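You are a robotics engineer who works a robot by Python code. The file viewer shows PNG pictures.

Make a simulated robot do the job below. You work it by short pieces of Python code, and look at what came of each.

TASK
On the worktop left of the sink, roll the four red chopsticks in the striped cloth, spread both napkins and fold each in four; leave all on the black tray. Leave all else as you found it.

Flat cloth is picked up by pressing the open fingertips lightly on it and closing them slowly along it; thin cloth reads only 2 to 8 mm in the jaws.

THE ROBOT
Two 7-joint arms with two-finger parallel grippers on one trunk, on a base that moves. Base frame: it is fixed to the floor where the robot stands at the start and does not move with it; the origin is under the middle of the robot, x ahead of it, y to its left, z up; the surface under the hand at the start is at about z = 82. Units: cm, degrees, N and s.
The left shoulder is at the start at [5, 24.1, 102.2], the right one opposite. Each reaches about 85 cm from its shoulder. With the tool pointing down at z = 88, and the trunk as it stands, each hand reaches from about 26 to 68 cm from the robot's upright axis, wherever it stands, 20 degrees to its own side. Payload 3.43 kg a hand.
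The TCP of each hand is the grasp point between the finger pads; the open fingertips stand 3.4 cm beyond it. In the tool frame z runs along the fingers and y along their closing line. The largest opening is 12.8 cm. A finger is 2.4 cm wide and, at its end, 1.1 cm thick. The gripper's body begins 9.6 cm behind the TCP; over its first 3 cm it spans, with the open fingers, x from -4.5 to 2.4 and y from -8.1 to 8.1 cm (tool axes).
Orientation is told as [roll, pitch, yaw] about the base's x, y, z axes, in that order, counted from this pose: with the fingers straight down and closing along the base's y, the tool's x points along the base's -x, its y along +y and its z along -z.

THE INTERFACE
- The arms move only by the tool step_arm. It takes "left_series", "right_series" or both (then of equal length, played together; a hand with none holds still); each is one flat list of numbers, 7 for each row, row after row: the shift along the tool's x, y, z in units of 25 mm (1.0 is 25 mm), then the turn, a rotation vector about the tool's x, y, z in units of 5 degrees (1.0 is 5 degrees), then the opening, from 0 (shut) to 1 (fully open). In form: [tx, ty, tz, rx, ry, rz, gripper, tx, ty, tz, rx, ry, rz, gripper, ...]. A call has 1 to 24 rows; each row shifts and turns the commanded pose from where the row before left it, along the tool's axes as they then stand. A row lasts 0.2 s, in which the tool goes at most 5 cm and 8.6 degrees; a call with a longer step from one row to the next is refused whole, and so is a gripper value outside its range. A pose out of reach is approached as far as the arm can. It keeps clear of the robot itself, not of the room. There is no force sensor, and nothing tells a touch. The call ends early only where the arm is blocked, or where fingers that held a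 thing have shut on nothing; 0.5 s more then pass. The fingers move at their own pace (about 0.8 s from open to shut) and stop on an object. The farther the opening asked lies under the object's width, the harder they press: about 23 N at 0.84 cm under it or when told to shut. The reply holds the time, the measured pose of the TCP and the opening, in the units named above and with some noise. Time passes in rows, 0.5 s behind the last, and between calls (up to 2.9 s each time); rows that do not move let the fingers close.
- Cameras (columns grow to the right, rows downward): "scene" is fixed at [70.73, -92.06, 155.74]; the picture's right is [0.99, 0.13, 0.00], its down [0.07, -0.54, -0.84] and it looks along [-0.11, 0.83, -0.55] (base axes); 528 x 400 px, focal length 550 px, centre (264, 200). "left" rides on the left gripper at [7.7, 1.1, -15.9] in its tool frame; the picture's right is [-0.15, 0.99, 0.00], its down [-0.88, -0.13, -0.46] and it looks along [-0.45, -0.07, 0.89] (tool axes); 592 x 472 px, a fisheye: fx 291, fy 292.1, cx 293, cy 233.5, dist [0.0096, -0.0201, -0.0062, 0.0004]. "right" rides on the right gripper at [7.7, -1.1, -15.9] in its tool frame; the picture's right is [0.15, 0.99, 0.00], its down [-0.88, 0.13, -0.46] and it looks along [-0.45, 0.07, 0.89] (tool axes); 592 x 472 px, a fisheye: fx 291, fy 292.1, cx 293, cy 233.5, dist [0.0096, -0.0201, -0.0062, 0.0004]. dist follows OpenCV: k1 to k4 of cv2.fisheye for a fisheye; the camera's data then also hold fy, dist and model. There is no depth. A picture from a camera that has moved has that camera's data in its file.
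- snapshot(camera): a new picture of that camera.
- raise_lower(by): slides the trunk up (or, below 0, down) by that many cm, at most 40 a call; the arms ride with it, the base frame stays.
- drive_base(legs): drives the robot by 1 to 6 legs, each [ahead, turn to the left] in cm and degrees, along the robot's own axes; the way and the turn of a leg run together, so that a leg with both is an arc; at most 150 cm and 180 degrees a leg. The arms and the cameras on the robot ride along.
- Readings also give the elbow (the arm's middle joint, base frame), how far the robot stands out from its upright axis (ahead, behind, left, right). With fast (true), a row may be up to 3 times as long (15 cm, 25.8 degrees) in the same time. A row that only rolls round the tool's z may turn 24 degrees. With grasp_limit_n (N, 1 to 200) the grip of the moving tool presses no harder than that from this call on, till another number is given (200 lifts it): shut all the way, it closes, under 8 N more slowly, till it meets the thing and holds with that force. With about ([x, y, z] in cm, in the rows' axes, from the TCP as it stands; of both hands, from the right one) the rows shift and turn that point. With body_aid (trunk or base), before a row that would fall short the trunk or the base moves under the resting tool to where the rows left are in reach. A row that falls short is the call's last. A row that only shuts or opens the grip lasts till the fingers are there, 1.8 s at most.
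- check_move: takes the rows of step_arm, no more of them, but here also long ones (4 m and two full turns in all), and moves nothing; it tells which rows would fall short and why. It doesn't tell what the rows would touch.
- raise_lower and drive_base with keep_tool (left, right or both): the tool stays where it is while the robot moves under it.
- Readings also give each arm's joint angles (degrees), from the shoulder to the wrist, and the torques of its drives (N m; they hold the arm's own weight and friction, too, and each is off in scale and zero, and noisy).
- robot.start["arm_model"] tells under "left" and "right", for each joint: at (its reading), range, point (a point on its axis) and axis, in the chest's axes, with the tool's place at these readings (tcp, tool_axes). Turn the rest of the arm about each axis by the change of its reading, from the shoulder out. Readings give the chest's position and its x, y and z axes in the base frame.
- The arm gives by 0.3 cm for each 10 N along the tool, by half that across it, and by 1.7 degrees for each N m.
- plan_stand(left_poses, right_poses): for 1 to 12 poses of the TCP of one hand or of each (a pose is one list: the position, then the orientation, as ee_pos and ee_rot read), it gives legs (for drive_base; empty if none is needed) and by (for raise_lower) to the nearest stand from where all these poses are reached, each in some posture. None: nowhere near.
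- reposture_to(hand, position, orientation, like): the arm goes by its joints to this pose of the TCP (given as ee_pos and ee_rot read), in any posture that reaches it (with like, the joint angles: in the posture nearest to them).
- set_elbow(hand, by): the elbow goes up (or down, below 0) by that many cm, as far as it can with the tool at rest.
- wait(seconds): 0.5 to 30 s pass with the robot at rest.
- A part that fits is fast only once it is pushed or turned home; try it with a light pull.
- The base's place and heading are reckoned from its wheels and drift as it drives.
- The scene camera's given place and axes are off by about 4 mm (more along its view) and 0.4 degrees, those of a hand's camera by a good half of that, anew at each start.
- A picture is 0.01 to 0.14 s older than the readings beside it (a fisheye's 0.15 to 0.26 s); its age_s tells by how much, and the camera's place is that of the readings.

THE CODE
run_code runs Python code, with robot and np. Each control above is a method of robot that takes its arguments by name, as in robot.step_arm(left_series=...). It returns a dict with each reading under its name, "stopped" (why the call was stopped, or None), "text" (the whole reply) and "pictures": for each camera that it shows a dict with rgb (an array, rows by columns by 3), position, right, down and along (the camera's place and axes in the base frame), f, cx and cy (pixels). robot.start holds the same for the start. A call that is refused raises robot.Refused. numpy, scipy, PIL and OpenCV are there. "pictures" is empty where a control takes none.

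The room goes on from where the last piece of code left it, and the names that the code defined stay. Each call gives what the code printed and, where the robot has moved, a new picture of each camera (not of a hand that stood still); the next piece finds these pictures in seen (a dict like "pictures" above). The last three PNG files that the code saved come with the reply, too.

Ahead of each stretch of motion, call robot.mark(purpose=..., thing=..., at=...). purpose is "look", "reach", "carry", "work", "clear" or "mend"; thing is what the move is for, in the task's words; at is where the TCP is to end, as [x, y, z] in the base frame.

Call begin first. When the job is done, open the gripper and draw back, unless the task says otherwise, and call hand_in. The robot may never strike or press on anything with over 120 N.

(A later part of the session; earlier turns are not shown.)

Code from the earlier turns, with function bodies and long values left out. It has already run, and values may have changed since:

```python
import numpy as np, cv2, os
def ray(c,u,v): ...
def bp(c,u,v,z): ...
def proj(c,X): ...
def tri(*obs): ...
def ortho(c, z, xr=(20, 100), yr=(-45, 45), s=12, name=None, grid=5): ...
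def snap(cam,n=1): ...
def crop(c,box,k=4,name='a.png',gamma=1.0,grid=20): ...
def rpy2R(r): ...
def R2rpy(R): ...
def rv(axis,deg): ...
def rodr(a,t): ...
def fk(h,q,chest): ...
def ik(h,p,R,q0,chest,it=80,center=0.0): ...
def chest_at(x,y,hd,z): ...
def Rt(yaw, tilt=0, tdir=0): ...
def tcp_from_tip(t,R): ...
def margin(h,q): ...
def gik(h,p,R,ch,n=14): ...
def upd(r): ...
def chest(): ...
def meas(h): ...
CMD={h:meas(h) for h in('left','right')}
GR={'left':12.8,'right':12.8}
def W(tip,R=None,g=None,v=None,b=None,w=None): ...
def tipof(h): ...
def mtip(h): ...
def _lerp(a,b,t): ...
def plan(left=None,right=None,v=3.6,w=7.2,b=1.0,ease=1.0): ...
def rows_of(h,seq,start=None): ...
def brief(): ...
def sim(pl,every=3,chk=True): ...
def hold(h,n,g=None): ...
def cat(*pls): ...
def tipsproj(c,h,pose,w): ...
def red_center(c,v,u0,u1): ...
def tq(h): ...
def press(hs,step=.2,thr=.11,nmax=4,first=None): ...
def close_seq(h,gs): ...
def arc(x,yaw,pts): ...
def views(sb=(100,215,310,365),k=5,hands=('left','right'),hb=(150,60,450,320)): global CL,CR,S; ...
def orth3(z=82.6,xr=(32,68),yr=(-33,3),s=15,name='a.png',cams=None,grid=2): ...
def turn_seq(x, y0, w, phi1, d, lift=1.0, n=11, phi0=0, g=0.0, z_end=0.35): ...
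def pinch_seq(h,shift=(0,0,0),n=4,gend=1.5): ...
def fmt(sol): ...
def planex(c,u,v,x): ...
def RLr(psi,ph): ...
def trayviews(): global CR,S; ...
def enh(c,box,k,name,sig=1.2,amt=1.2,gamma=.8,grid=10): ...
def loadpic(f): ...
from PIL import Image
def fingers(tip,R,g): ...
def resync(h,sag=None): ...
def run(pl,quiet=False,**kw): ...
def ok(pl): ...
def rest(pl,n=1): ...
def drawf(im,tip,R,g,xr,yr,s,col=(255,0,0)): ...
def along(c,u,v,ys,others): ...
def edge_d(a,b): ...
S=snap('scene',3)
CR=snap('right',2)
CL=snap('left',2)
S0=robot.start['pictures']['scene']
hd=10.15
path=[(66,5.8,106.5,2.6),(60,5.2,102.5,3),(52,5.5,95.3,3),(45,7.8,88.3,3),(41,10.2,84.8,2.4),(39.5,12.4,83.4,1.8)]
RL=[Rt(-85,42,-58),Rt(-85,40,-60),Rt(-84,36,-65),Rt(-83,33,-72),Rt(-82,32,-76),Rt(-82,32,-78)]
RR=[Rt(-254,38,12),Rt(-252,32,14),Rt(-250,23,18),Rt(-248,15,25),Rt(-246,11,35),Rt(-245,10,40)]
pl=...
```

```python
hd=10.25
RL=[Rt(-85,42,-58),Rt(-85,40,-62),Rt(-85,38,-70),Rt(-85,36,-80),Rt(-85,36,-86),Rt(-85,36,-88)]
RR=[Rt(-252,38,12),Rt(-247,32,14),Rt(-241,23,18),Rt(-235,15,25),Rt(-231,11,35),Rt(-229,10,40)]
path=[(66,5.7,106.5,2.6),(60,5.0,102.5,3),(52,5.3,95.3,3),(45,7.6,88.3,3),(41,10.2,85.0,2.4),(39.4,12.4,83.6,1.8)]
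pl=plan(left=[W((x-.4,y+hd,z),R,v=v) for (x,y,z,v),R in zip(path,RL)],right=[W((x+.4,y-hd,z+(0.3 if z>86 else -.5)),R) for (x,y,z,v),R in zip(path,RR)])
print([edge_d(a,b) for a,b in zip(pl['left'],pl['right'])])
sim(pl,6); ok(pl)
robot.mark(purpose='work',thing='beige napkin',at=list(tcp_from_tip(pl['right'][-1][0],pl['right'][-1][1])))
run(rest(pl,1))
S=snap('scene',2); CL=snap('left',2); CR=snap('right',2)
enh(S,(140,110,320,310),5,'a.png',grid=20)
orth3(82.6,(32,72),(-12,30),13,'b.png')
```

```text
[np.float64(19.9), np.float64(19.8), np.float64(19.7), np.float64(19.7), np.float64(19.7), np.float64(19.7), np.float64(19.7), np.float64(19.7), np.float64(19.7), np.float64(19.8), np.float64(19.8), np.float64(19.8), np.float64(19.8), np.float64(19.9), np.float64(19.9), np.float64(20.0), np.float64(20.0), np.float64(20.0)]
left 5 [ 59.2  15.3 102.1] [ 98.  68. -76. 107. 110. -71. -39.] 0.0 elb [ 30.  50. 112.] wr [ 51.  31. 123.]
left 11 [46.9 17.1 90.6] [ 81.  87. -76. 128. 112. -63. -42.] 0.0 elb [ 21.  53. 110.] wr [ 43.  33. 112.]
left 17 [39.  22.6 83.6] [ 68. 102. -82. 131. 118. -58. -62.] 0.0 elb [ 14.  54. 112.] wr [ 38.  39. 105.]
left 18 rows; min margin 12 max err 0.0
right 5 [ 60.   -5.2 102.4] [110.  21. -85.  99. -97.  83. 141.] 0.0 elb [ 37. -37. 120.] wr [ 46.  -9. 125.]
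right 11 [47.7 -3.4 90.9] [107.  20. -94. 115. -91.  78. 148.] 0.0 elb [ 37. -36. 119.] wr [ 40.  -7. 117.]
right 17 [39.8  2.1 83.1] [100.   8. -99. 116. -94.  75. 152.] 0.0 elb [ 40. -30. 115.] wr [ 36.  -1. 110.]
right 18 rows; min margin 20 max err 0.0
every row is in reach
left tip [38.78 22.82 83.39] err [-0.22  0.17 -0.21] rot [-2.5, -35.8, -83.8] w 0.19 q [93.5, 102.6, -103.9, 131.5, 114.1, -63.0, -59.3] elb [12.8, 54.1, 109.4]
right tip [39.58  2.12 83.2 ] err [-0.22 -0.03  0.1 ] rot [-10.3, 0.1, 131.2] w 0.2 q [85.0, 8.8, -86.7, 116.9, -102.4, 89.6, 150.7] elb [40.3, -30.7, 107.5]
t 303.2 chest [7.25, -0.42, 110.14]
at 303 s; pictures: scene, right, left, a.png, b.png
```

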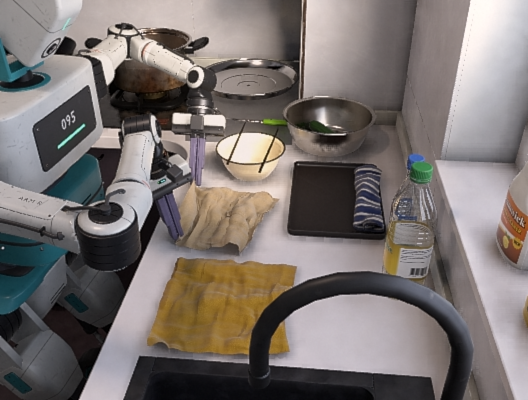

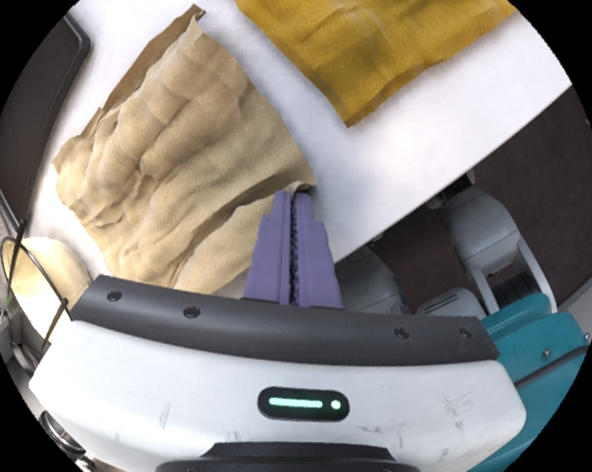

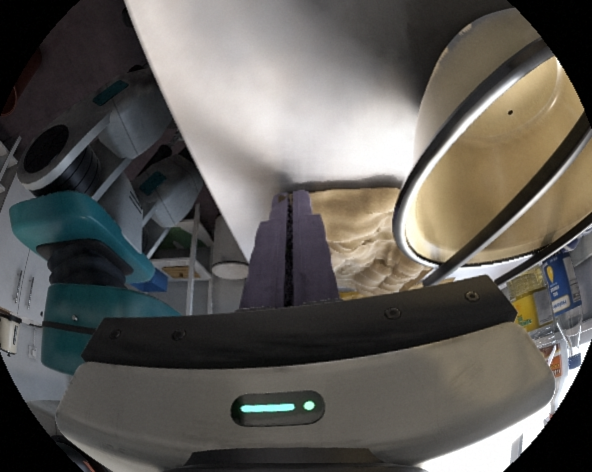

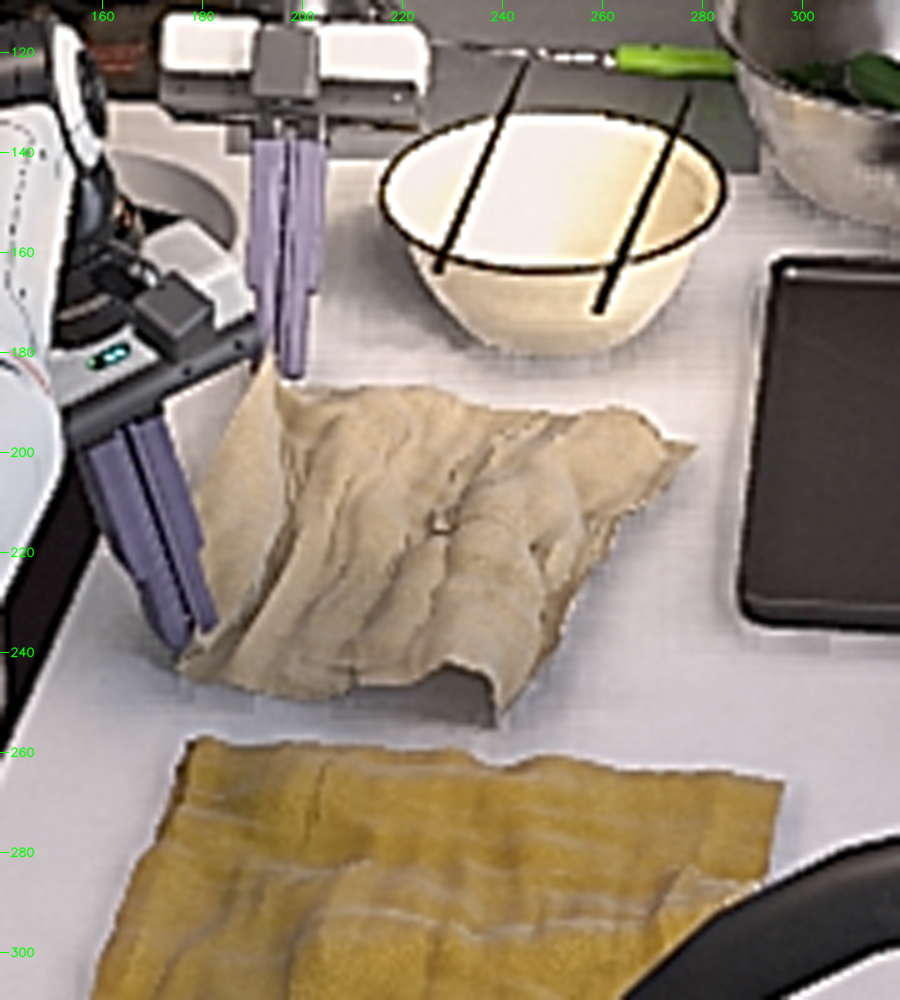

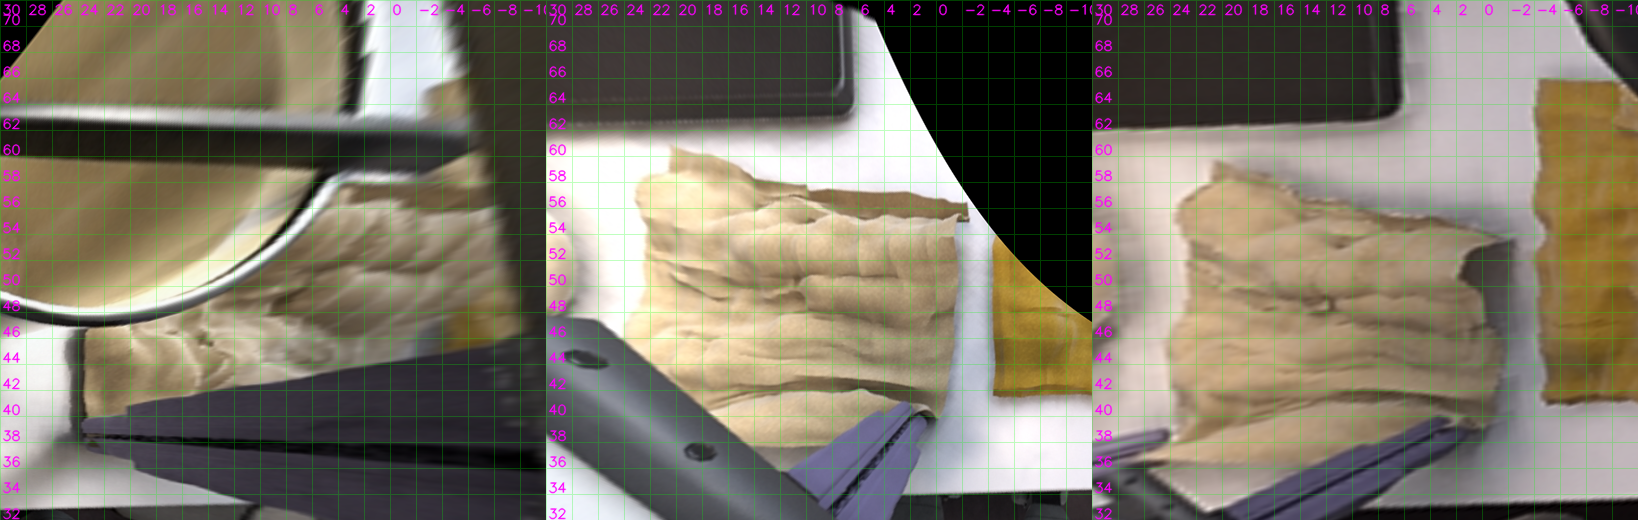

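```python
Rl=Rt(-90,0,-90); Rr=Rt(-262,0,0)
pl0=plan(left=[W((38.3,25.0,86.5),Rt(-85,35,-88),g=3.2,v=2.0),W((40.5,23,97),Rt(-87,22,-90),g=4),W((51,14.5,95),Rl,g=6)],
        right=[W((39.0,0.8,86.0),g=3.2,v=2.0),W((42,-1,93),Rt(-243,6,35),g=4),W((50,2.0,92),Rr,g=6)])
pre={h:[(tipof(h)+[-.1*i,0,0],CMD[h][1],g) for i,g in((1,1.4),(2,2.8),(3,3.2))] for h in('left','right')}
for h in pl0: pl0[h]=[(t+np.array([-.3,0,0])*max(0,1-i/3),R,max(g,3.2)) for i,(t,R,g) in enumerate(pl0[h])]
pl0=cat(pre,pl0)
sim(pl0,3)
```

```text
left 2 [38.7 22.6 83.6] [ 85. 102. -97. 132. 115. -61. -60.] 0.0 elb [ 13.  54. 110.] wr [ 38.  39. 105.]
left 5 [38.6 24.6 87.9] [ 85. 104. -85. 132. 119. -71. -57.] 0.0 elb [ 12.  54. 111.] wr [ 38.  39. 110.]
left 8 [40.9 22.7 95.9] [ 91.  86. -67. 129. 119. -91. -34.] 0.0 elb [ 21.  53. 111.] wr [ 41.  33. 121.]
left 11 [47.4 17.4 95.7] [100.  58. -77. 117. 108. -99. -21.] 0.0 elb [ 35.  47. 114.] wr [ 47.  21. 122.]
left 13 [51.  14.5 95. ] [106.  45. -88. 108. 105. -99. -21.] 0.0 elb [ 39.  41. 117.] wr [ 51.  15. 122.]
left 14 rows; min margin 12 max err 0.0
right 2 [39.5  2.1 83.1] [ 90.   9. -91. 117. -99.  84. 152.] 0.0 elb [ 40. -31. 110.] wr [ 36.  -1. 110.]
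right 5 [39.4  0.6 86.9] [ 99.  11. -91. 118. -90.  82. 153.] 0.0 elb [ 40. -32. 115.] wr [ 36.  -2. 114.]
right 8 [42.2 -0.7 92.3] [112.  12. -93. 109. -75.  81. 153.] 0.0 elb [ 38. -32. 121.] wr [ 40.  -2. 119.]
right 11 [47.3  1.  92.3] [ 116.    4. -102.   91.  -66.   79.  152.] 0.0 elb [ 38. -28. 123.] wr [ 46.   1. 119.]
right 13 [50.  2. 92.] [ 116.   -1. -106.   81.  -61.   80.  152.] 0.0 elb [ 38. -25. 123.] wr [ 50.   2. 119.]
right 14 rows; min margin 19 max err 0.0
every row is in reach
at 303 s; pictures: scene
```

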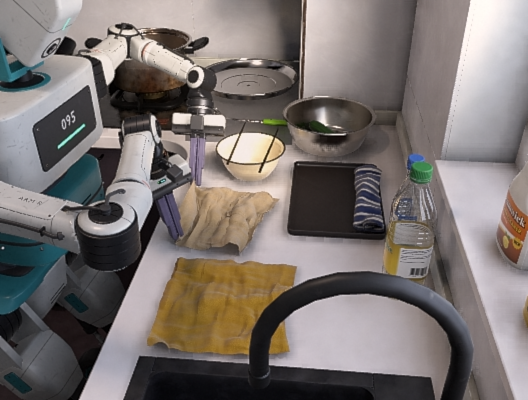

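```python
Rl=Rt(-90,6,-90); Rr=Rt(-266,5,90)
pl0=plan(left=[W((38.3,25.0,86.5),Rt(-85,35,-88),g=3.2,v=2.0),W((40.5,22,96.5),Rt(-87,22,-90),g=4),W((50,15,94),Rl,g=6)],
        right=[W((39.0,0.8,86.0),g=3.2,v=2.0),W((42,-1,92),Rt(-245,7,45),g=4),W((50,1.0,91),Rr,g=6)])
for h in pl0: pl0[h]=[(t+np.array([-.3,0,0])*max(0,1-i/3),R,max(g,3.2)) for i,(t,R,g) in enumerate(pl0[h])]
pl0=cat(pre,pl0); ok(pl0)
print([t.round(1) for t,R,g in pl0['left'][7:]])
robot.mark(purpose='clear',thing='beige napkin',at=list(tcp_from_tip(pl0['right'][-1][0],pl0['right'][-1][1])))
run(rest(pl0,1))
S=snap('scene',3); CL=snap('left',3); CR=snap('right',3)
enh(S,(140,110,320,310),5,'a.png',grid=20)
orth3(82.6,(30,68),(-8,30),15,'b.png')
```

```text
[array([40. , 22.7, 94. ]), array([41.3, 21.5, 95.7]), array([43.6, 19.7, 95.7]), array([46.1, 17.8, 95. ]), array([48.7, 15.9, 94.3]), array([50., 15., 94.])]
left tip [49.87 15.22 93.76] err [-0.13  0.22 -0.24] rot [-0.2, -6.1, -89.9] w 6.05 q [105.1, 52.5, -88.4, 112.4, 106.3, -93.4, -22.9] elb [36.5, 44.5, 115.5]
right tip [49.72  0.9  91.12] err [-0.28 -0.1   0.12] rot [-0.6, -4.8, 94.0] w 6.0 q [91.8, 6.2, -77.8, 87.5, -87.8, 97.7, 162.2] elb [40.6, -29.3, 111.5]
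t 306.6 chest [7.25, -0.42, 110.11]
at 307 s; pictures: scene, right, left, a.png, b.png
```

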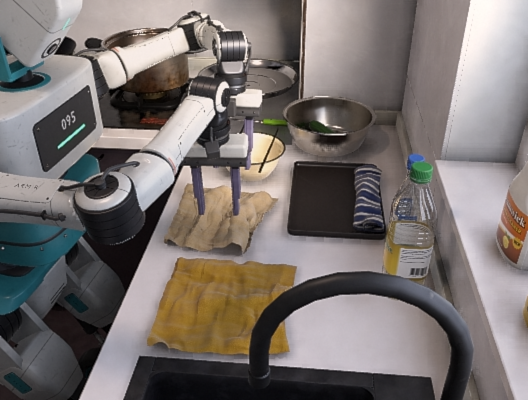

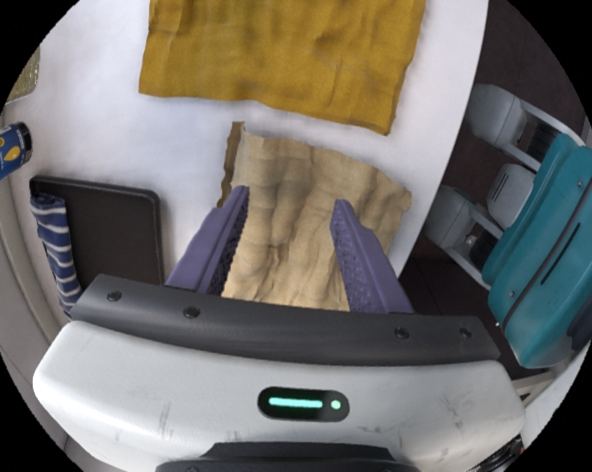

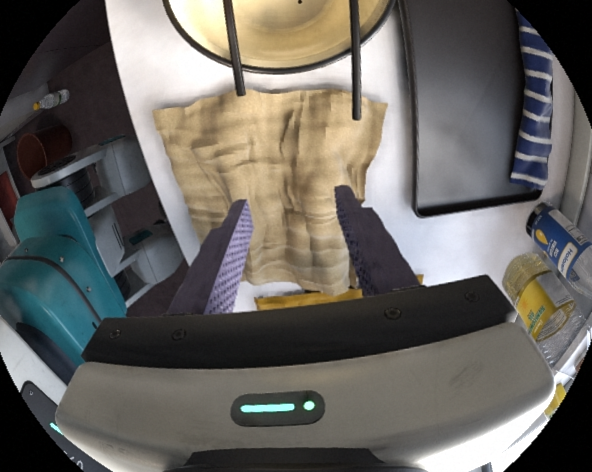

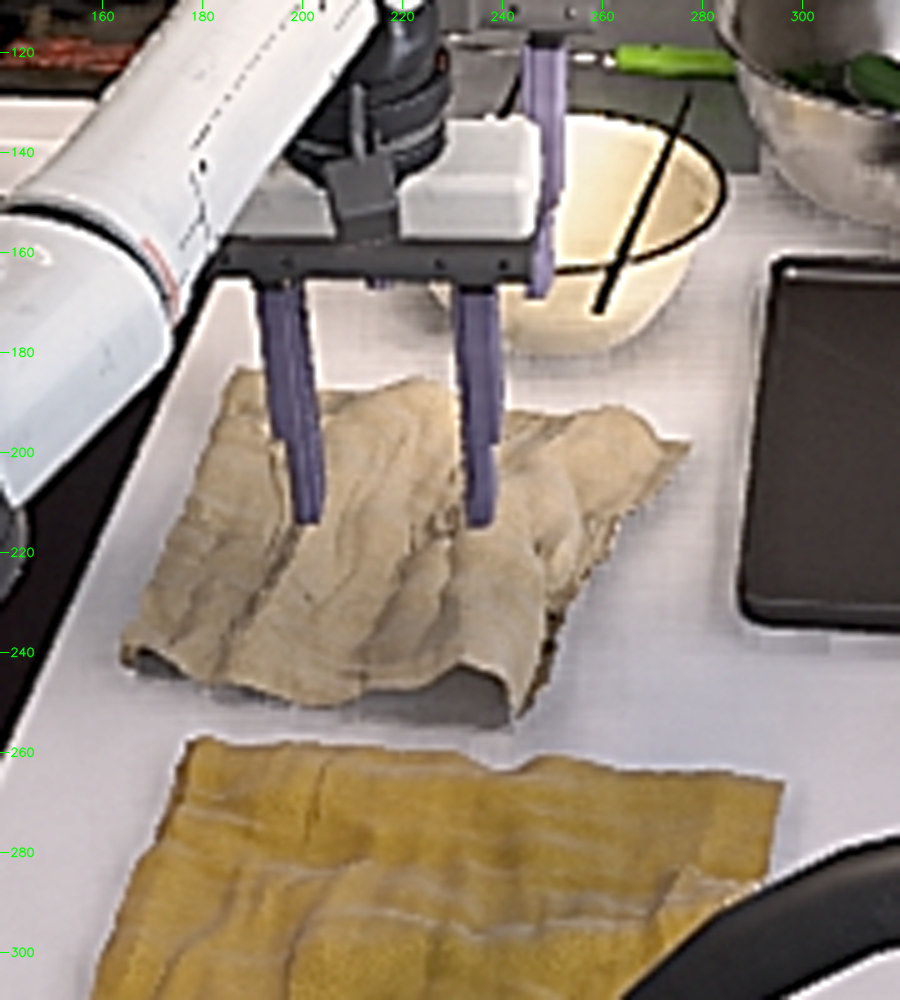

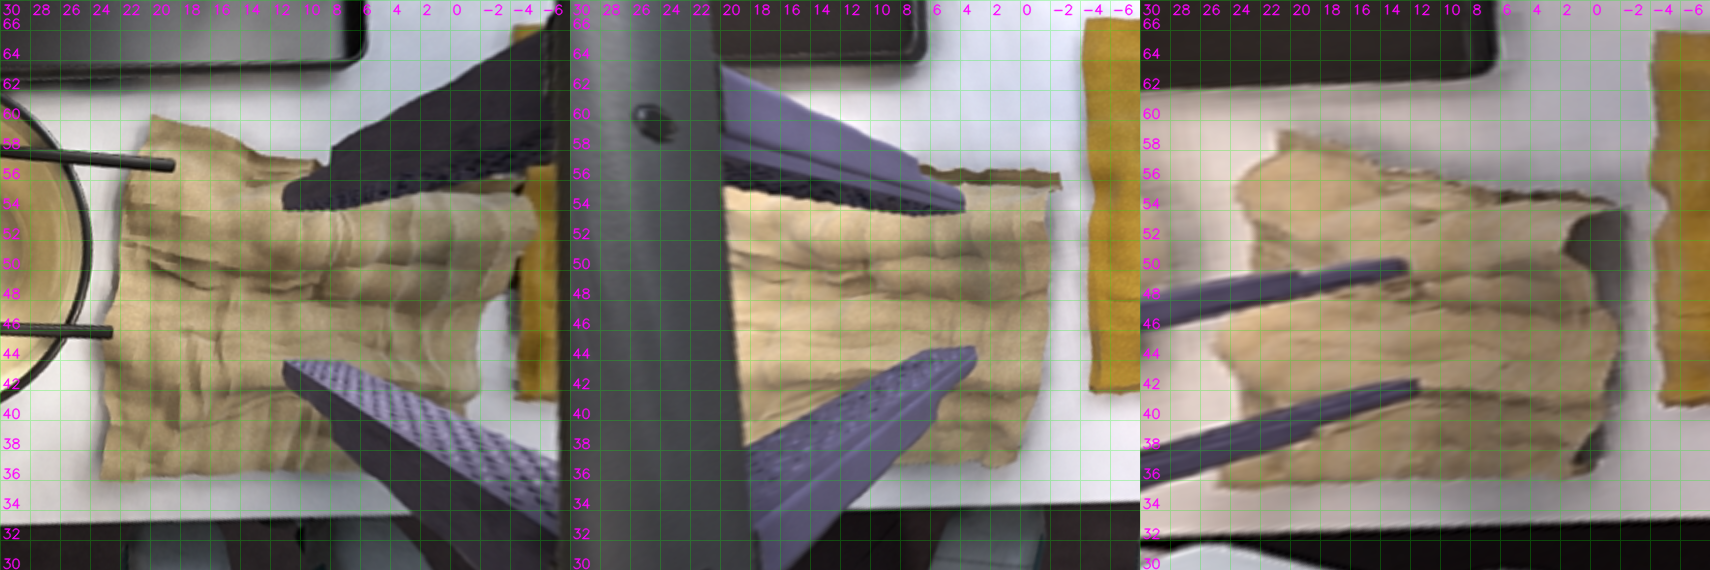

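```python
pl=plan(left=[W((51.7,14.6,86.5),g=7.5),W((51.7,14.6,83.2),g=7.5,v=2),W((51.7,14.6,82.45),g=7.5,v=.7)],
        right=[W((51.9,1.5,87.0),g=7.4),W((51.8,1.6,82.9),g=7.3,v=2),W((51.8,1.6,82.12),g=7.3,v=.7)])
ok(pl)
robot.mark(purpose='work',thing='beige napkin',at=list(tcp_from_tip(pl['right'][-1][0],pl['right'][-1][1])))
run(rest(pl,1))
S=snap('scene',2); CL=snap('left',2); CR=snap('right',2)
enh(S,(140,150,320,290),5,'a.png',grid=20)
orth3(82.4,(30,68),(-8,30),15,'b.png')
```

```text
left tip [51.6  14.84 82.26] err [-0.1   0.24 -0.19] rot [-0.2, -6.1, -89.9] w 7.34 q [93.3, 51.8, -95.9, 111.7, 93.4, -80.7, -24.8] elb [37.5, 44.1, 111.1]
right tip [51.55  1.52 82.29] err [-0.25 -0.08  0.17] rot [-0.6, -4.8, 94.0] w 7.21 q [84.1, 5.1, -84.4, 83.8, -95.2, 89.7, 158.6] elb [40.6, -28.7, 107.1]
t 308.4 chest [7.22, -0.42, 110.11]
at 308 s; pictures: scene, right, left, a.png, b.png
```

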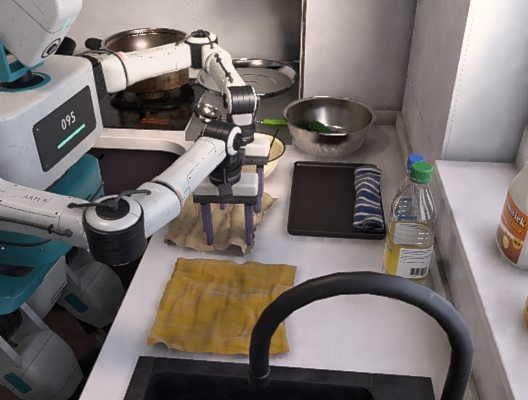

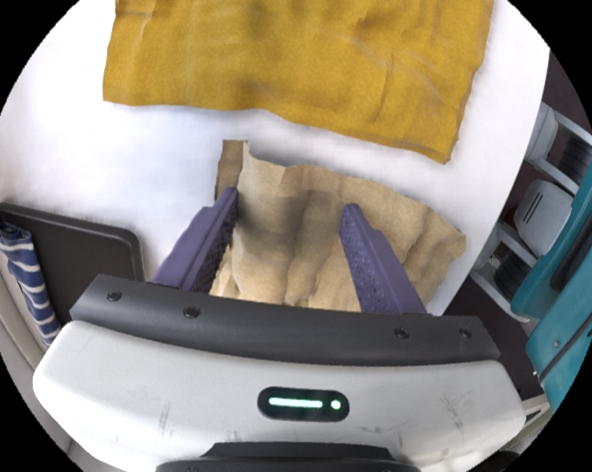

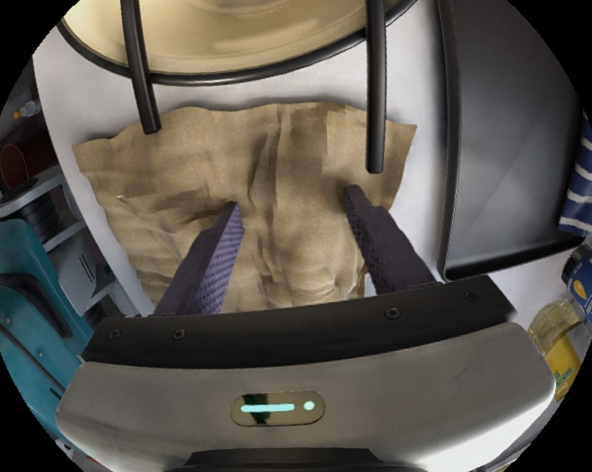

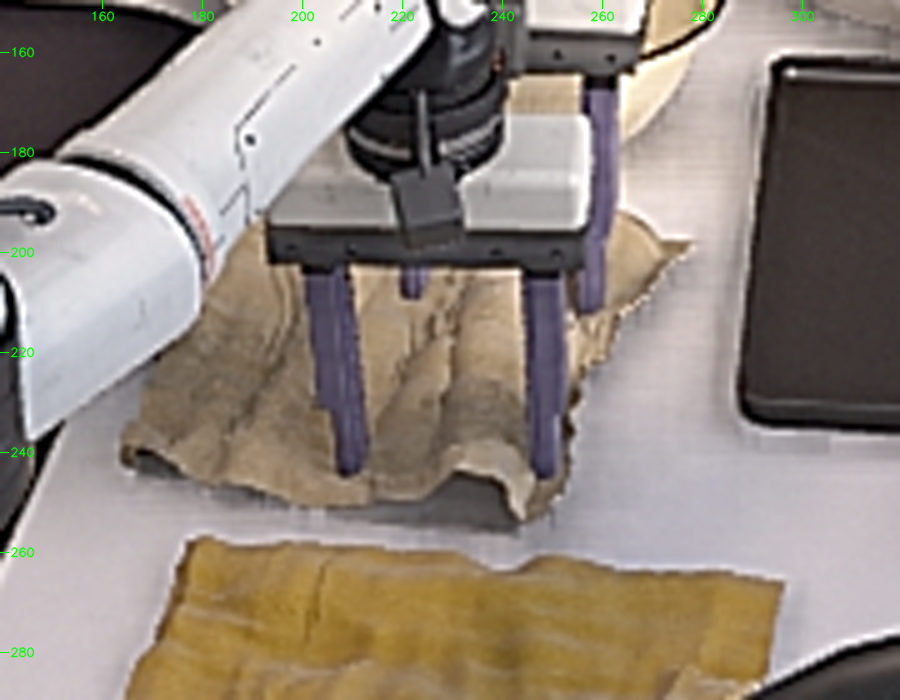

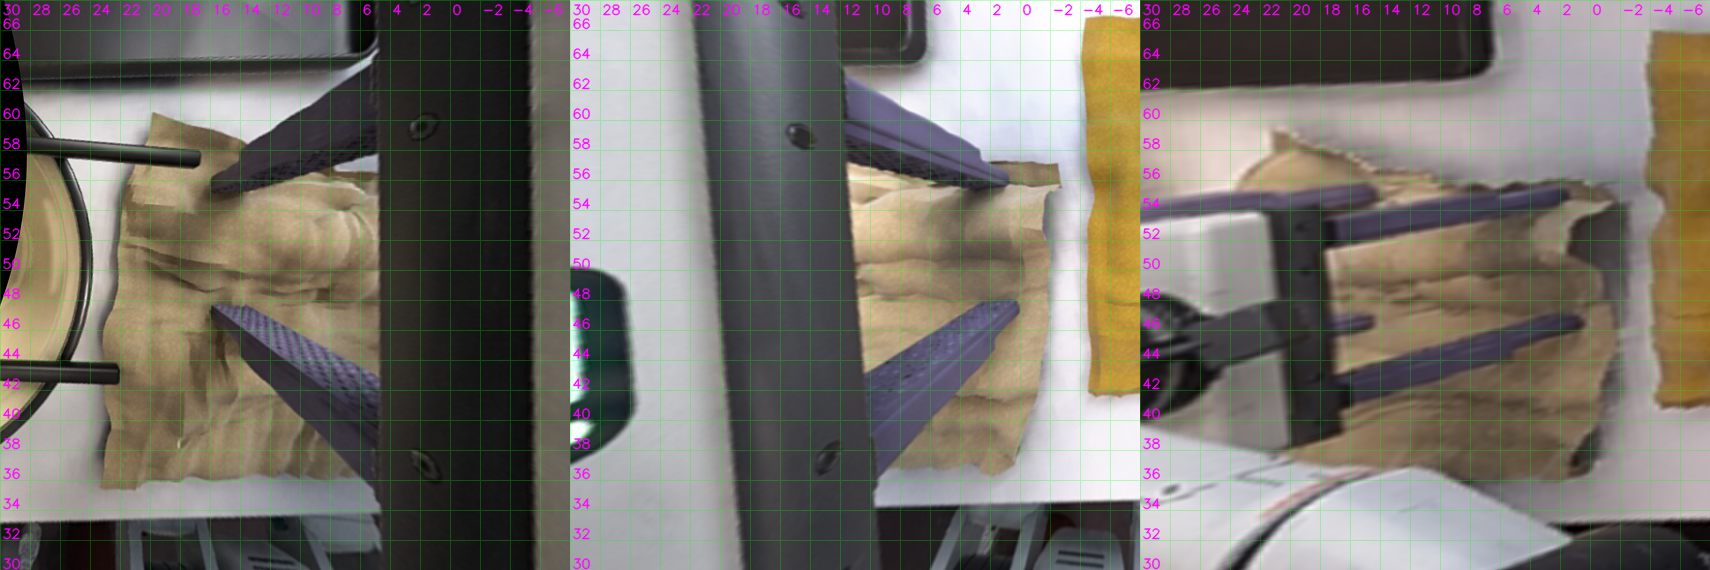

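```python
pl=plan(left=[W((53.2,15.3,82.45),g=10.5,v=.4)],right=[W((54.2,1.4,82.12),g=12.1,v=.4)])
run(rest(pl,1),grasp_limit_n=15)
S=snap('scene',2); CL=snap('left',2); CR=snap('right',2)
enh(S,(140,150,320,290),5,'a.png',grid=20)
orth3(82.4,(30,68),(-8,30),15,'b.png')
```

```text
left tip [53.04 15.54 82.27] err [-0.16  0.24 -0.18] rot [-0.1, -6.1, -90.0] w 10.49 q [92.9, 51.6, -95.5, 108.6, 93.7, -81.1, -27.8] elb [37.5, 44.0, 111.0]
right tip [53.94  1.34 82.3 ] err [-0.26 -0.06  0.18] rot [-0.4, -4.8, 94.0] w 12.12 q [84.4, 3.5, -84.2, 77.2, -94.9, 89.6, 153.7] elb [40.7, -27.9, 107.3]
t 311.4 chest [7.23, -0.42, 110.1]
at 311 s; pictures: scene, right, left, a.png, b.png
```

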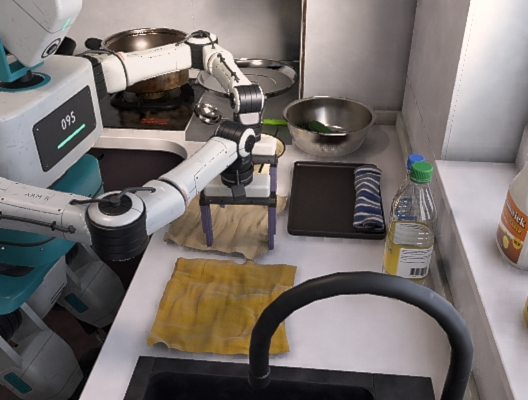

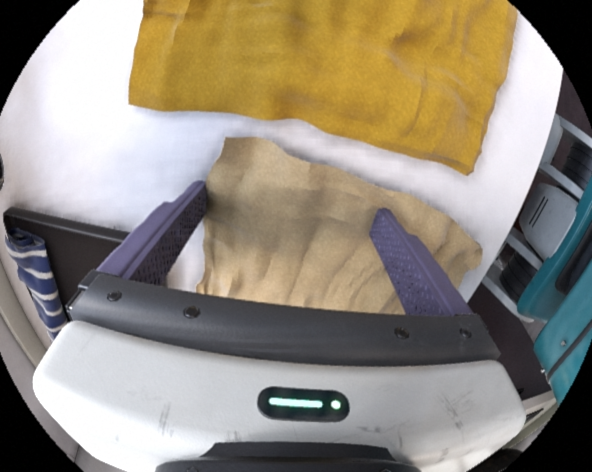

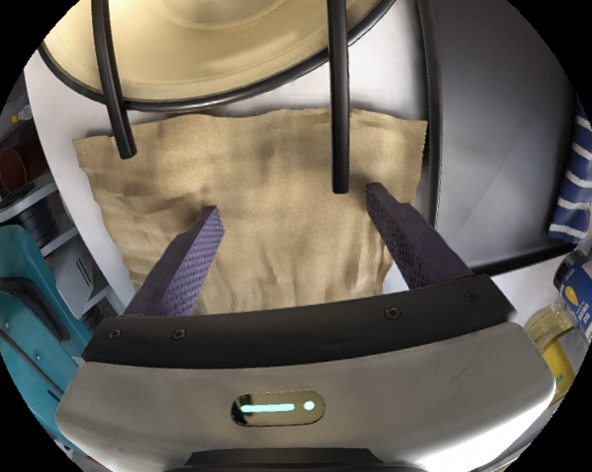

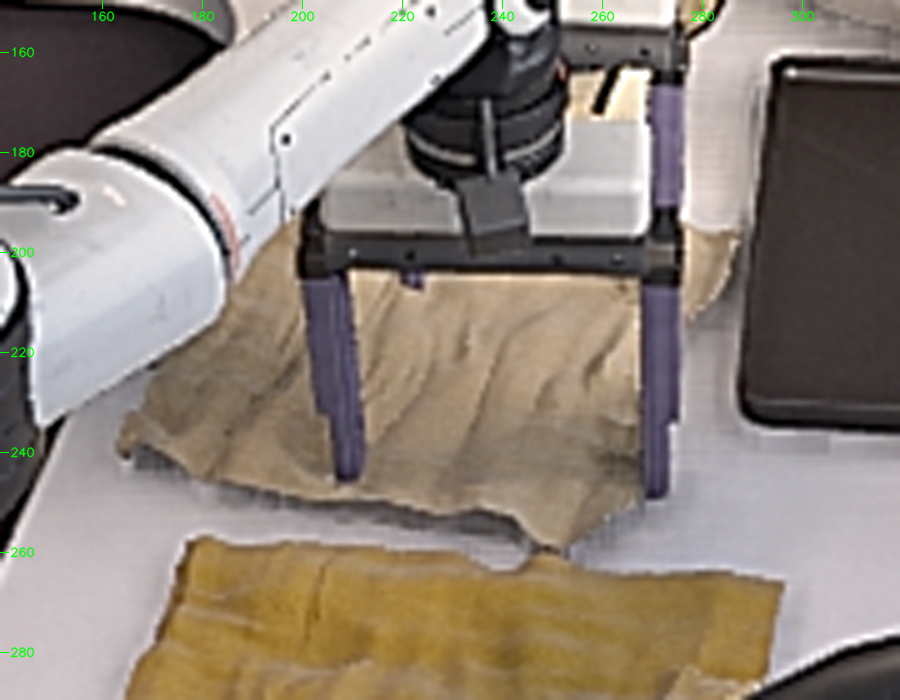

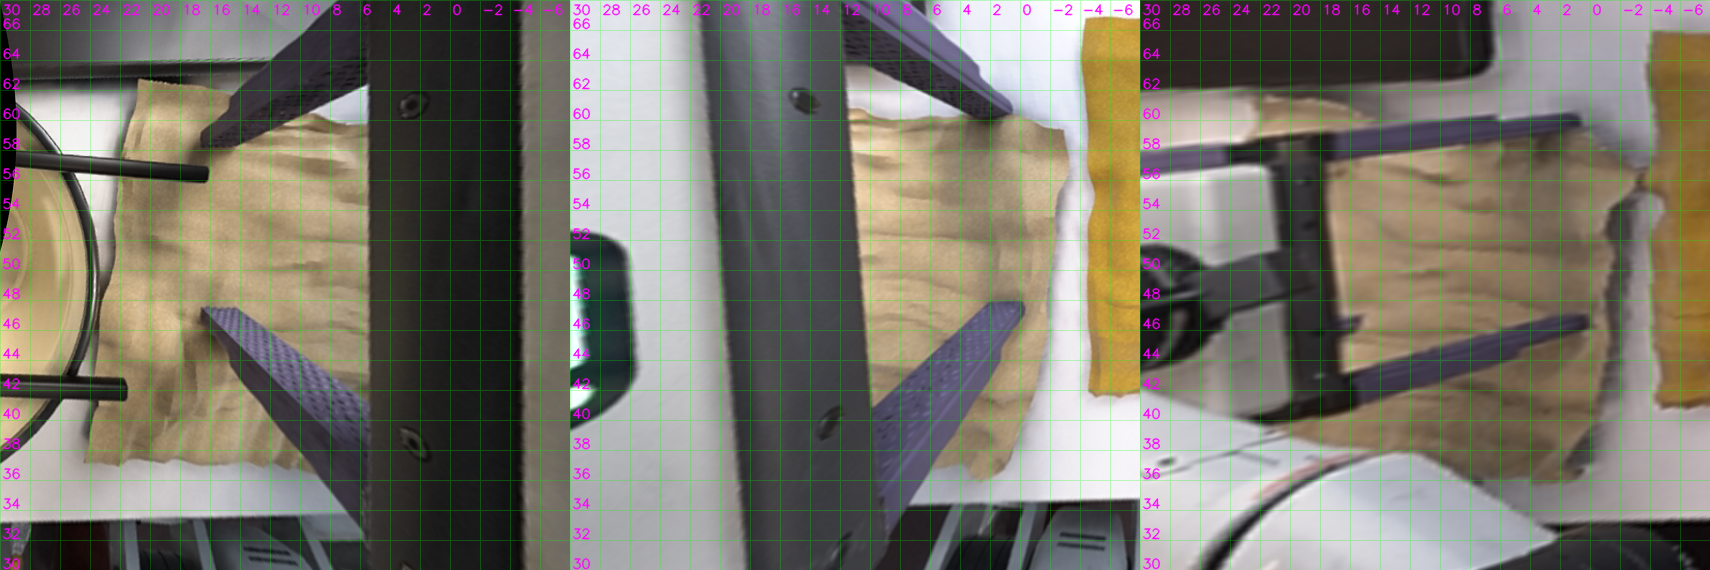

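```python
Rl=Rt(-90,0,0); Rr=Rt(-270,0,0)
pl=plan(left=[W((53.2,15.0,86.2),g=10.5,v=2.5),W((49,6,89),Rt(-90,3,-90),g=6.5),W((43.4,-7.2,87.0),Rl,g=3.6)],
        right=[W((54.2,0.6,86.2),g=12.1,v=2.5),W((49.5,-12,89),Rt(-268,2,90),g=7),W((43.9,-25.3,87.0),Rr,g=3.6)])
sim(pl,3); ok(pl)
robot.mark(purpose='reach',thing='yellow napkin',at=list(tcp_from_tip(np.array([43.9,-25.3,82.05]),Rr)))
run(rest(pl,1))
S=snap('scene',3); CL=snap('left',3); CR=snap('right',3)
enh(S,(130,150,320,370),4,'a.png',grid=20)
orth3(82.4,(32,70),(-34,28),10,'b.png')
```

```text
left 2 [52.4 13.3 86.7] [ 97.  48. -92. 109.  97. -87. -23.] 0.0 elb [ 39.  43. 113.] wr [ 52.  16. 114.]
left 5 [49.2  6.4 88.6] [101.  36. -92. 110. 100. -88. -10.] 0.0 elb [ 42.  37. 115.] wr [ 49.   8. 116.]
left 8 [45.4 -2.6 87.7] [102.  18. -94. 106. 101. -85.   2.] 0.0 elb [ 45.  28. 116.] wr [ 45.  -2. 115.]
left 10 [43.4 -7.2 87. ] [102.   9. -95. 101. 101. -85.   7.] 0.0 elb [ 45.  23. 116.] wr [ 43.  -7. 114.]
left 11 rows; min margin 27 max err 0.0
right 2 [53.3 -1.8 86.7] [ 95.   9. -90.  83. -84.  87. 154.] 0.0 elb [ 40. -31. 113.] wr [ 53.  -4. 114.]
right 5 [ 49.8 -11.2  88.6] [104.  26. -98. 100. -77.  85. 155.] 0.0 elb [ 37. -39. 117.] wr [ 50. -12. 116.]
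right 8 [ 45.9 -20.6  87.7] [ 109.   43. -104.  114.  -77.   83.  153.] 0.0 elb [ 31. -47. 117.] wr [ 46. -21. 115.]
right 10 [ 43.9 -25.3  87. ] [ 109.   52. -105.  119.  -80.   85.  149.] 0.0 elb [ 27. -50. 116.] wr [ 44. -25. 114.]
right 11 rows; min margin 16 max err 0.0
every row is in reach
left tip [43.25 -6.99 86.85] err [-0.15  0.21 -0.15] rot [-0.3, -0.2, -90.1] w 3.6 q [99.7, 9.2, -92.7, 101.3, 99.5, -86.7, 7.1] elb [45.2, 23.1, 115.1]
right tip [ 43.62 -25.35  87.12] err [-0.28 -0.05  0.12] rot [0.1, 0.0, 90.2] w 5.07 q [86.0, 52.9, -77.1, 119.8, -87.2, 99.7, 151.1] elb [27.7, -50.3, 109.0]
t 314.3 chest [7.25, -0.4, 109.96]
at 315 s; pictures: scene, right, left, a.png, b.png
```

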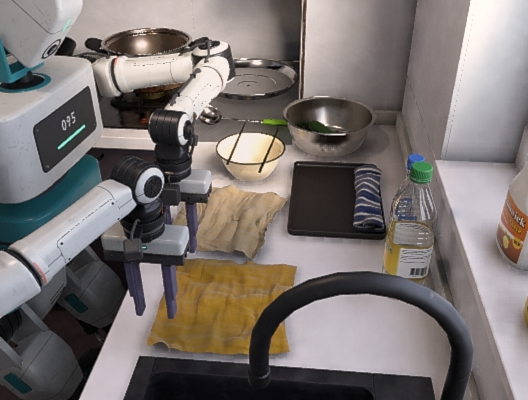

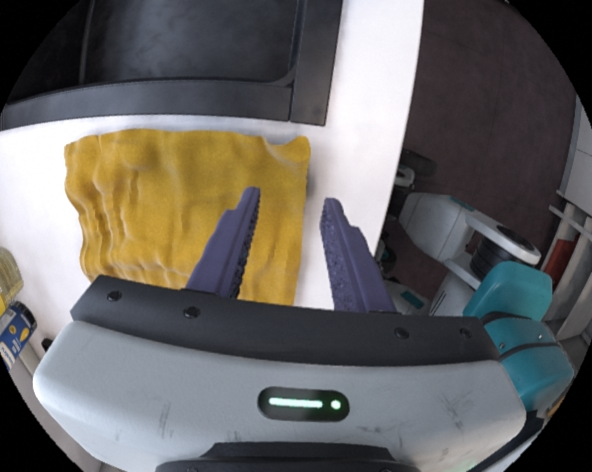

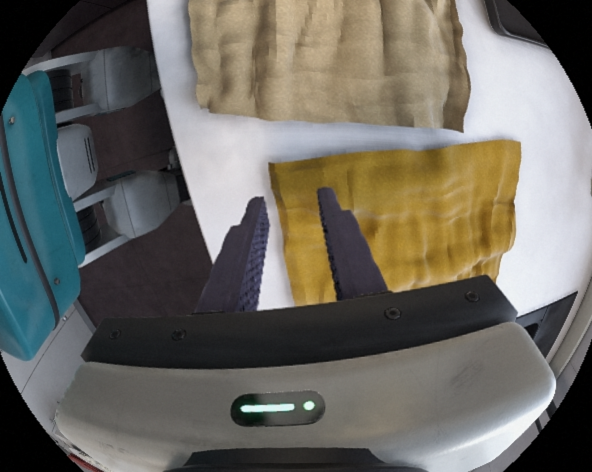

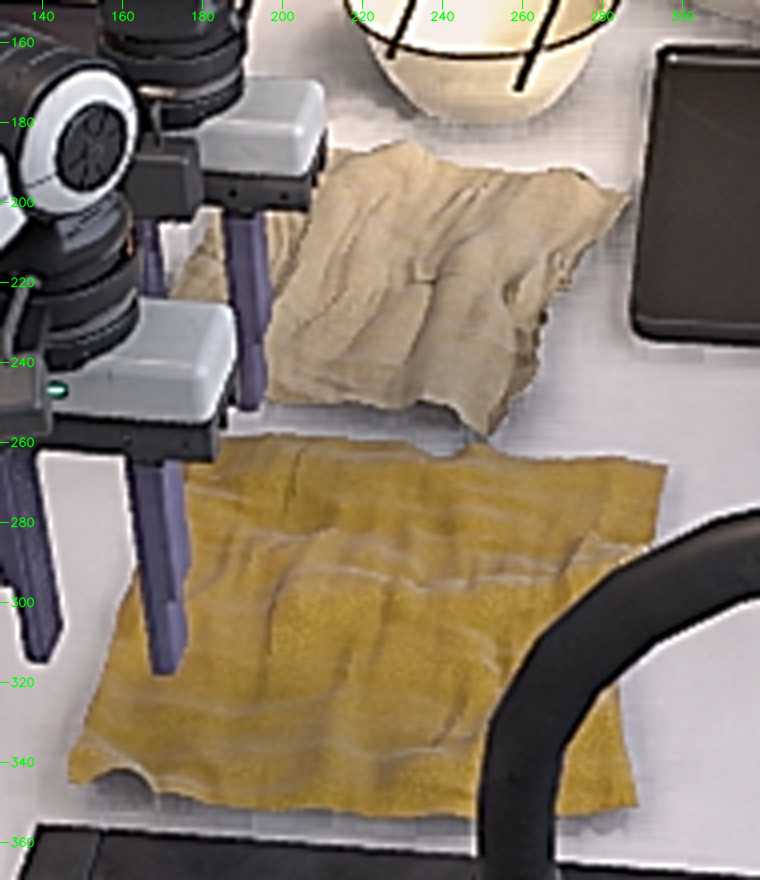

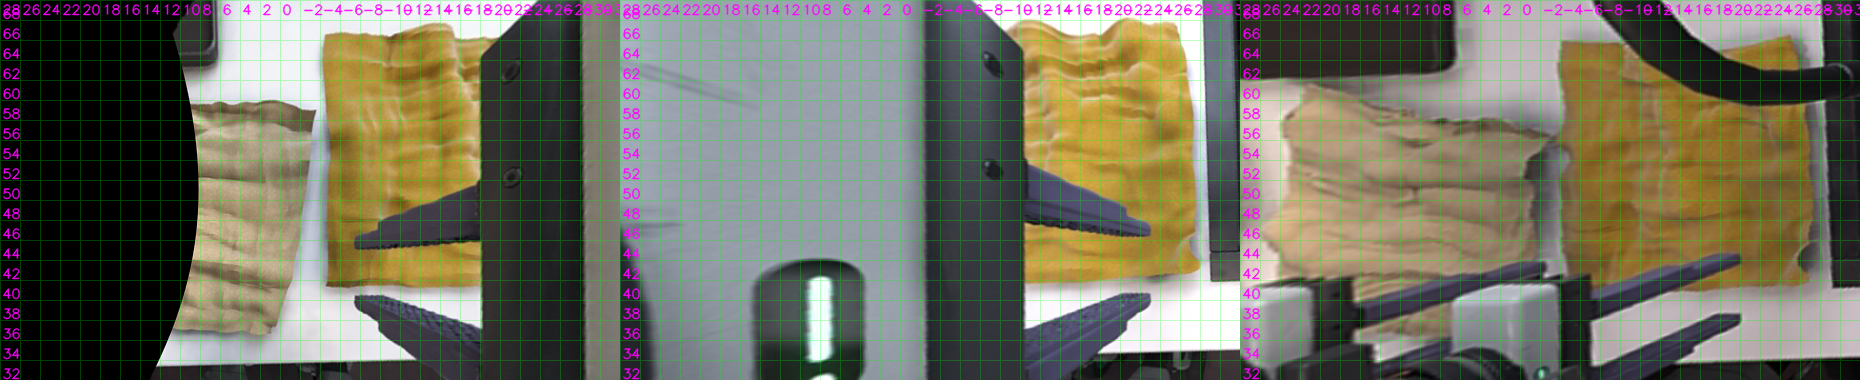

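```python
CL=snap('left',4); CR=snap('right',4)
xr=(37,71)
a=ortho(CL,82.5,xr,(-18,0),26,None,2); drawf(a,(43.5,-6.9,82.2),Rl,3.6,xr,(-18,0),26)
b=ortho(CR,82.6,xr,(-32,-14),26,None,2); drawf(b,(43.9,-25.3,82.2),Rr,3.6,xr,(-32,-14),26)
Image.fromarray(np.hstack([a,b])).save('a.png')
S=snap('scene',4)
print('NR',tri((CR,309,139),(S,147,344)),'FR',tri((CR,66,146),(S,289,351)),'FL',tri((CL,520,141),(S,296,266)))
```

```text
NR (array([ 42.85, -30.15,  84.35]), [np.float64(0.2816425312811325), np.float64(0.2816425312811293)]) FR (array([ 66.59, -27.68,  83.26]), [np.float64(0.0088646446917727), np.float64(0.008864644691749309)]) FL (array([66.02, -4.39, 82.75]), [np.float64(0.16729059513396102), np.float64(0.16729059513397043)])
at 315 s; pictures: a.png
```

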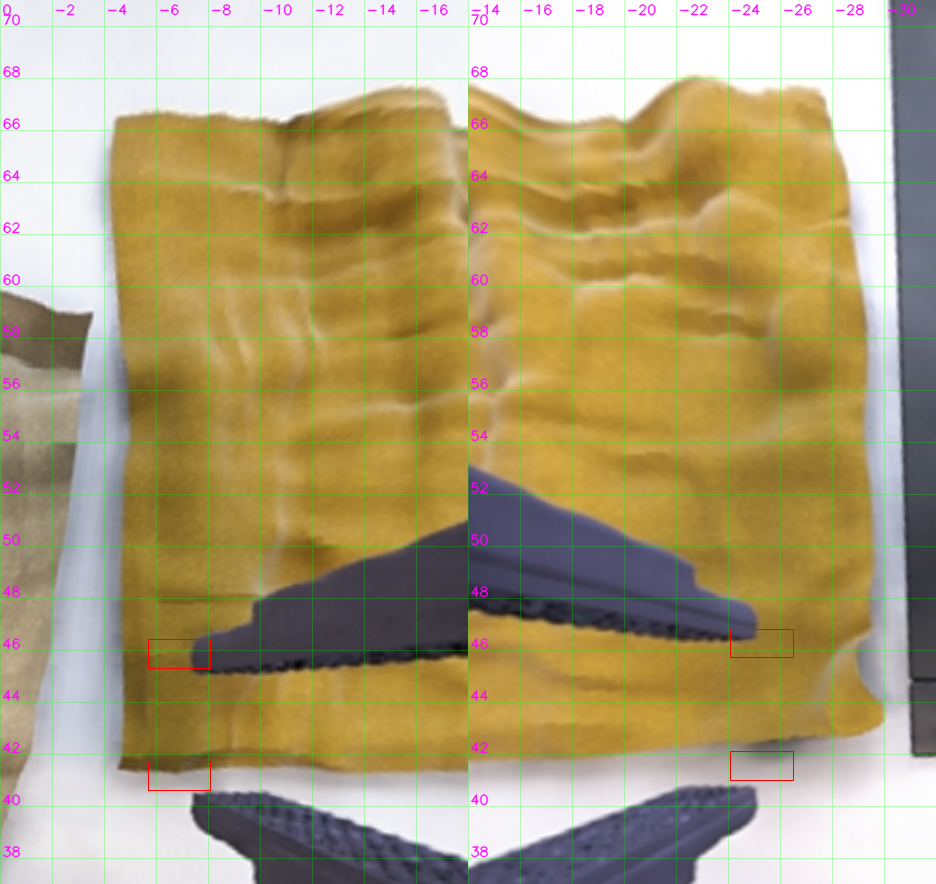

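```python
def pinch2(shifts,n=4,gend=1.2):
    out={}
    for h,sh in shifts.items():
        t=tipof(h);R=CMD[h][1];g0=GR[h];s=[]
        for i in range(1,n+1):
            g=g0+(gend-g0)*i/n; s.append((t+np.array(sh)*(g0-g)/g0,R,g))
        s.append((t+np.array(sh)*.9,R,0.0)); s.append((t+np.array(sh),R,0.0)); s.append((t+np.array(sh),R,0.0))
        out[h]=s
    return out
pl=plan(left=[W((42.9,-7.2,83.0),g=3.7,v=2),W((42.9,-7.2,82.22),g=3.7,v=.7)],right=[W((44.0,-26.2,82.9),g=3.8,v=2),W((44.0,-26.2,82.03),g=3.8,v=.7)])
run(rest(ok(pl),1))
CL=snap('left',1); CR=snap('right',1)
im1=[enh(CL,(220,130,380,290),4,None,grid=20),enh(CR,(220,130,380,290),4,None,grid=20)]
Image.fromarray(np.hstack(im1)).save('a.png')
```

```text
left tip [42.79 -7.   82.14] err [-0.11  0.2  -0.08] rot [-0.2, 0.0, -89.9] w 3.62 q [95.9, 8.5, -97.6, 102.4, 94.5, -82.2, 8.9] elb [45.5, 22.7, 113.0]
right tip [ 43.72 -26.28  82.17] err [-0.28 -0.08  0.14] rot [-0.2, 0.1, 90.2] w 3.77 q [80.1, 55.0, -80.3, 120.3, -94.3, 94.2, 148.9] elb [26.6, -50.9, 107.1]
t 316.6 chest [7.23, -0.41, 110.11]
at 317 s; pictures: scene, right, left, a.png
```

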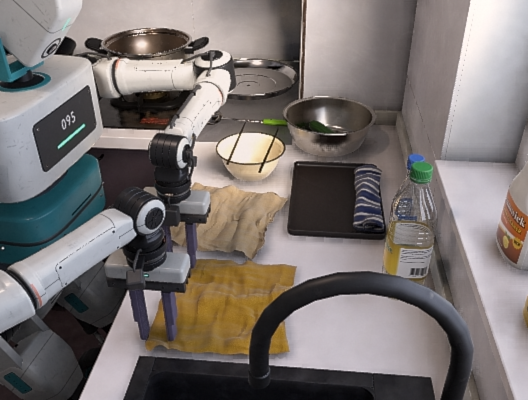

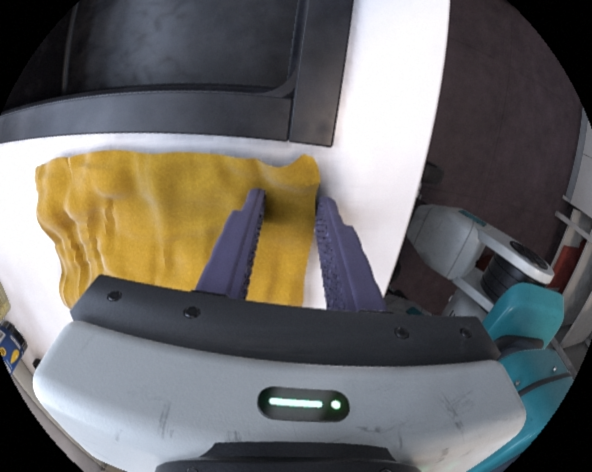

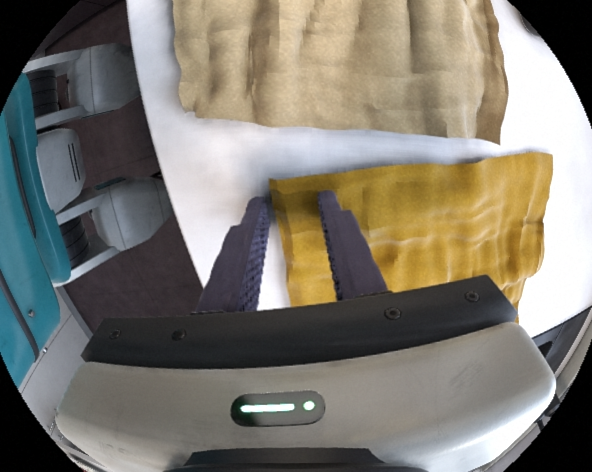

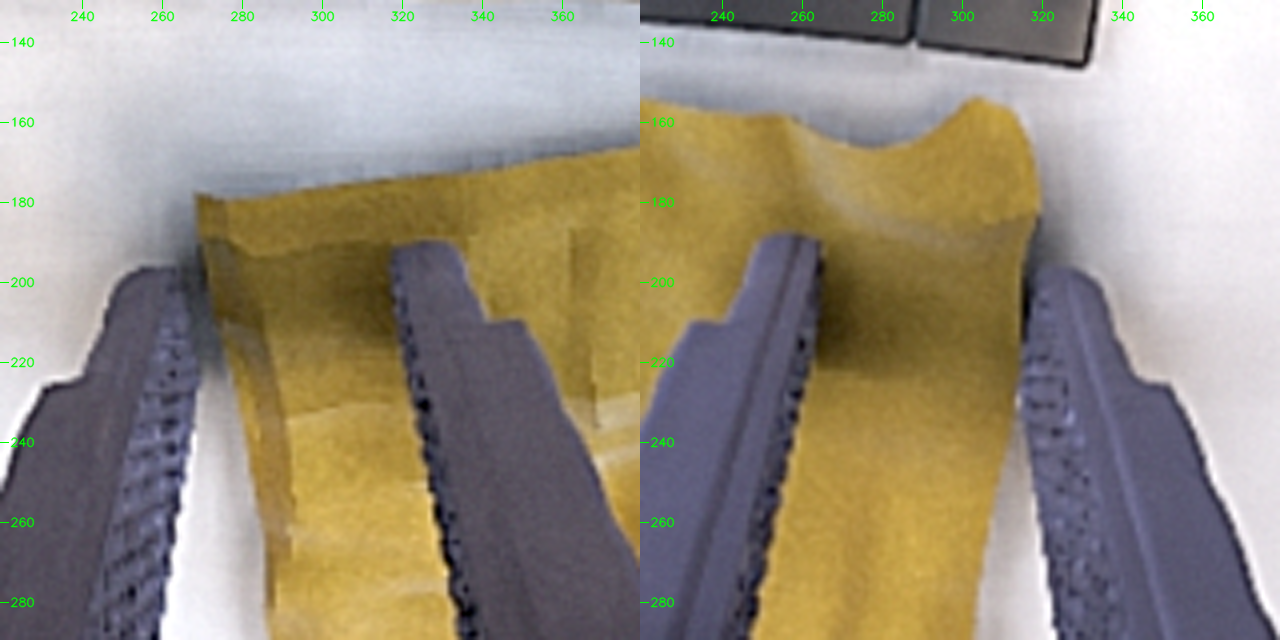

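```python
run(pinch2({'left':(1.6,0,0),'right':(1.7,0,0)},n=4),grasp_limit_n=15)
CL=snap('left',1); CR=snap('right',1); S=snap('scene',2)
im1=[enh(CL,(220,130,380,290),4,None,grid=20),enh(CR,(220,130,380,290),4,None,grid=20)]
Image.fromarray(np.hstack(im1)).save('a.png')
enh(S,(130,240,320,370),5,'b.png',grid=20)
```

```text
left tip [44.35 -6.95 82.13] err [-0.15  0.25 -0.09] rot [-0.2, 0.0, -89.8] w 0.22 q [95.5, 8.8, -97.5, 99.7, 94.5, -82.5, 6.1] elb [45.5, 22.9, 112.8]
right tip [ 45.47 -26.3   82.16] err [-0.23 -0.1   0.13] rot [-0.1, 0.0, 90.3] w 0.22 q [80.2, 53.0, -80.1, 116.3, -94.4, 94.3, 146.7] elb [27.5, -50.3, 107.0]
t 318.9 chest [7.22, -0.41, 110.11]
at 319 s; pictures: scene, right, left, a.png, b.png
```

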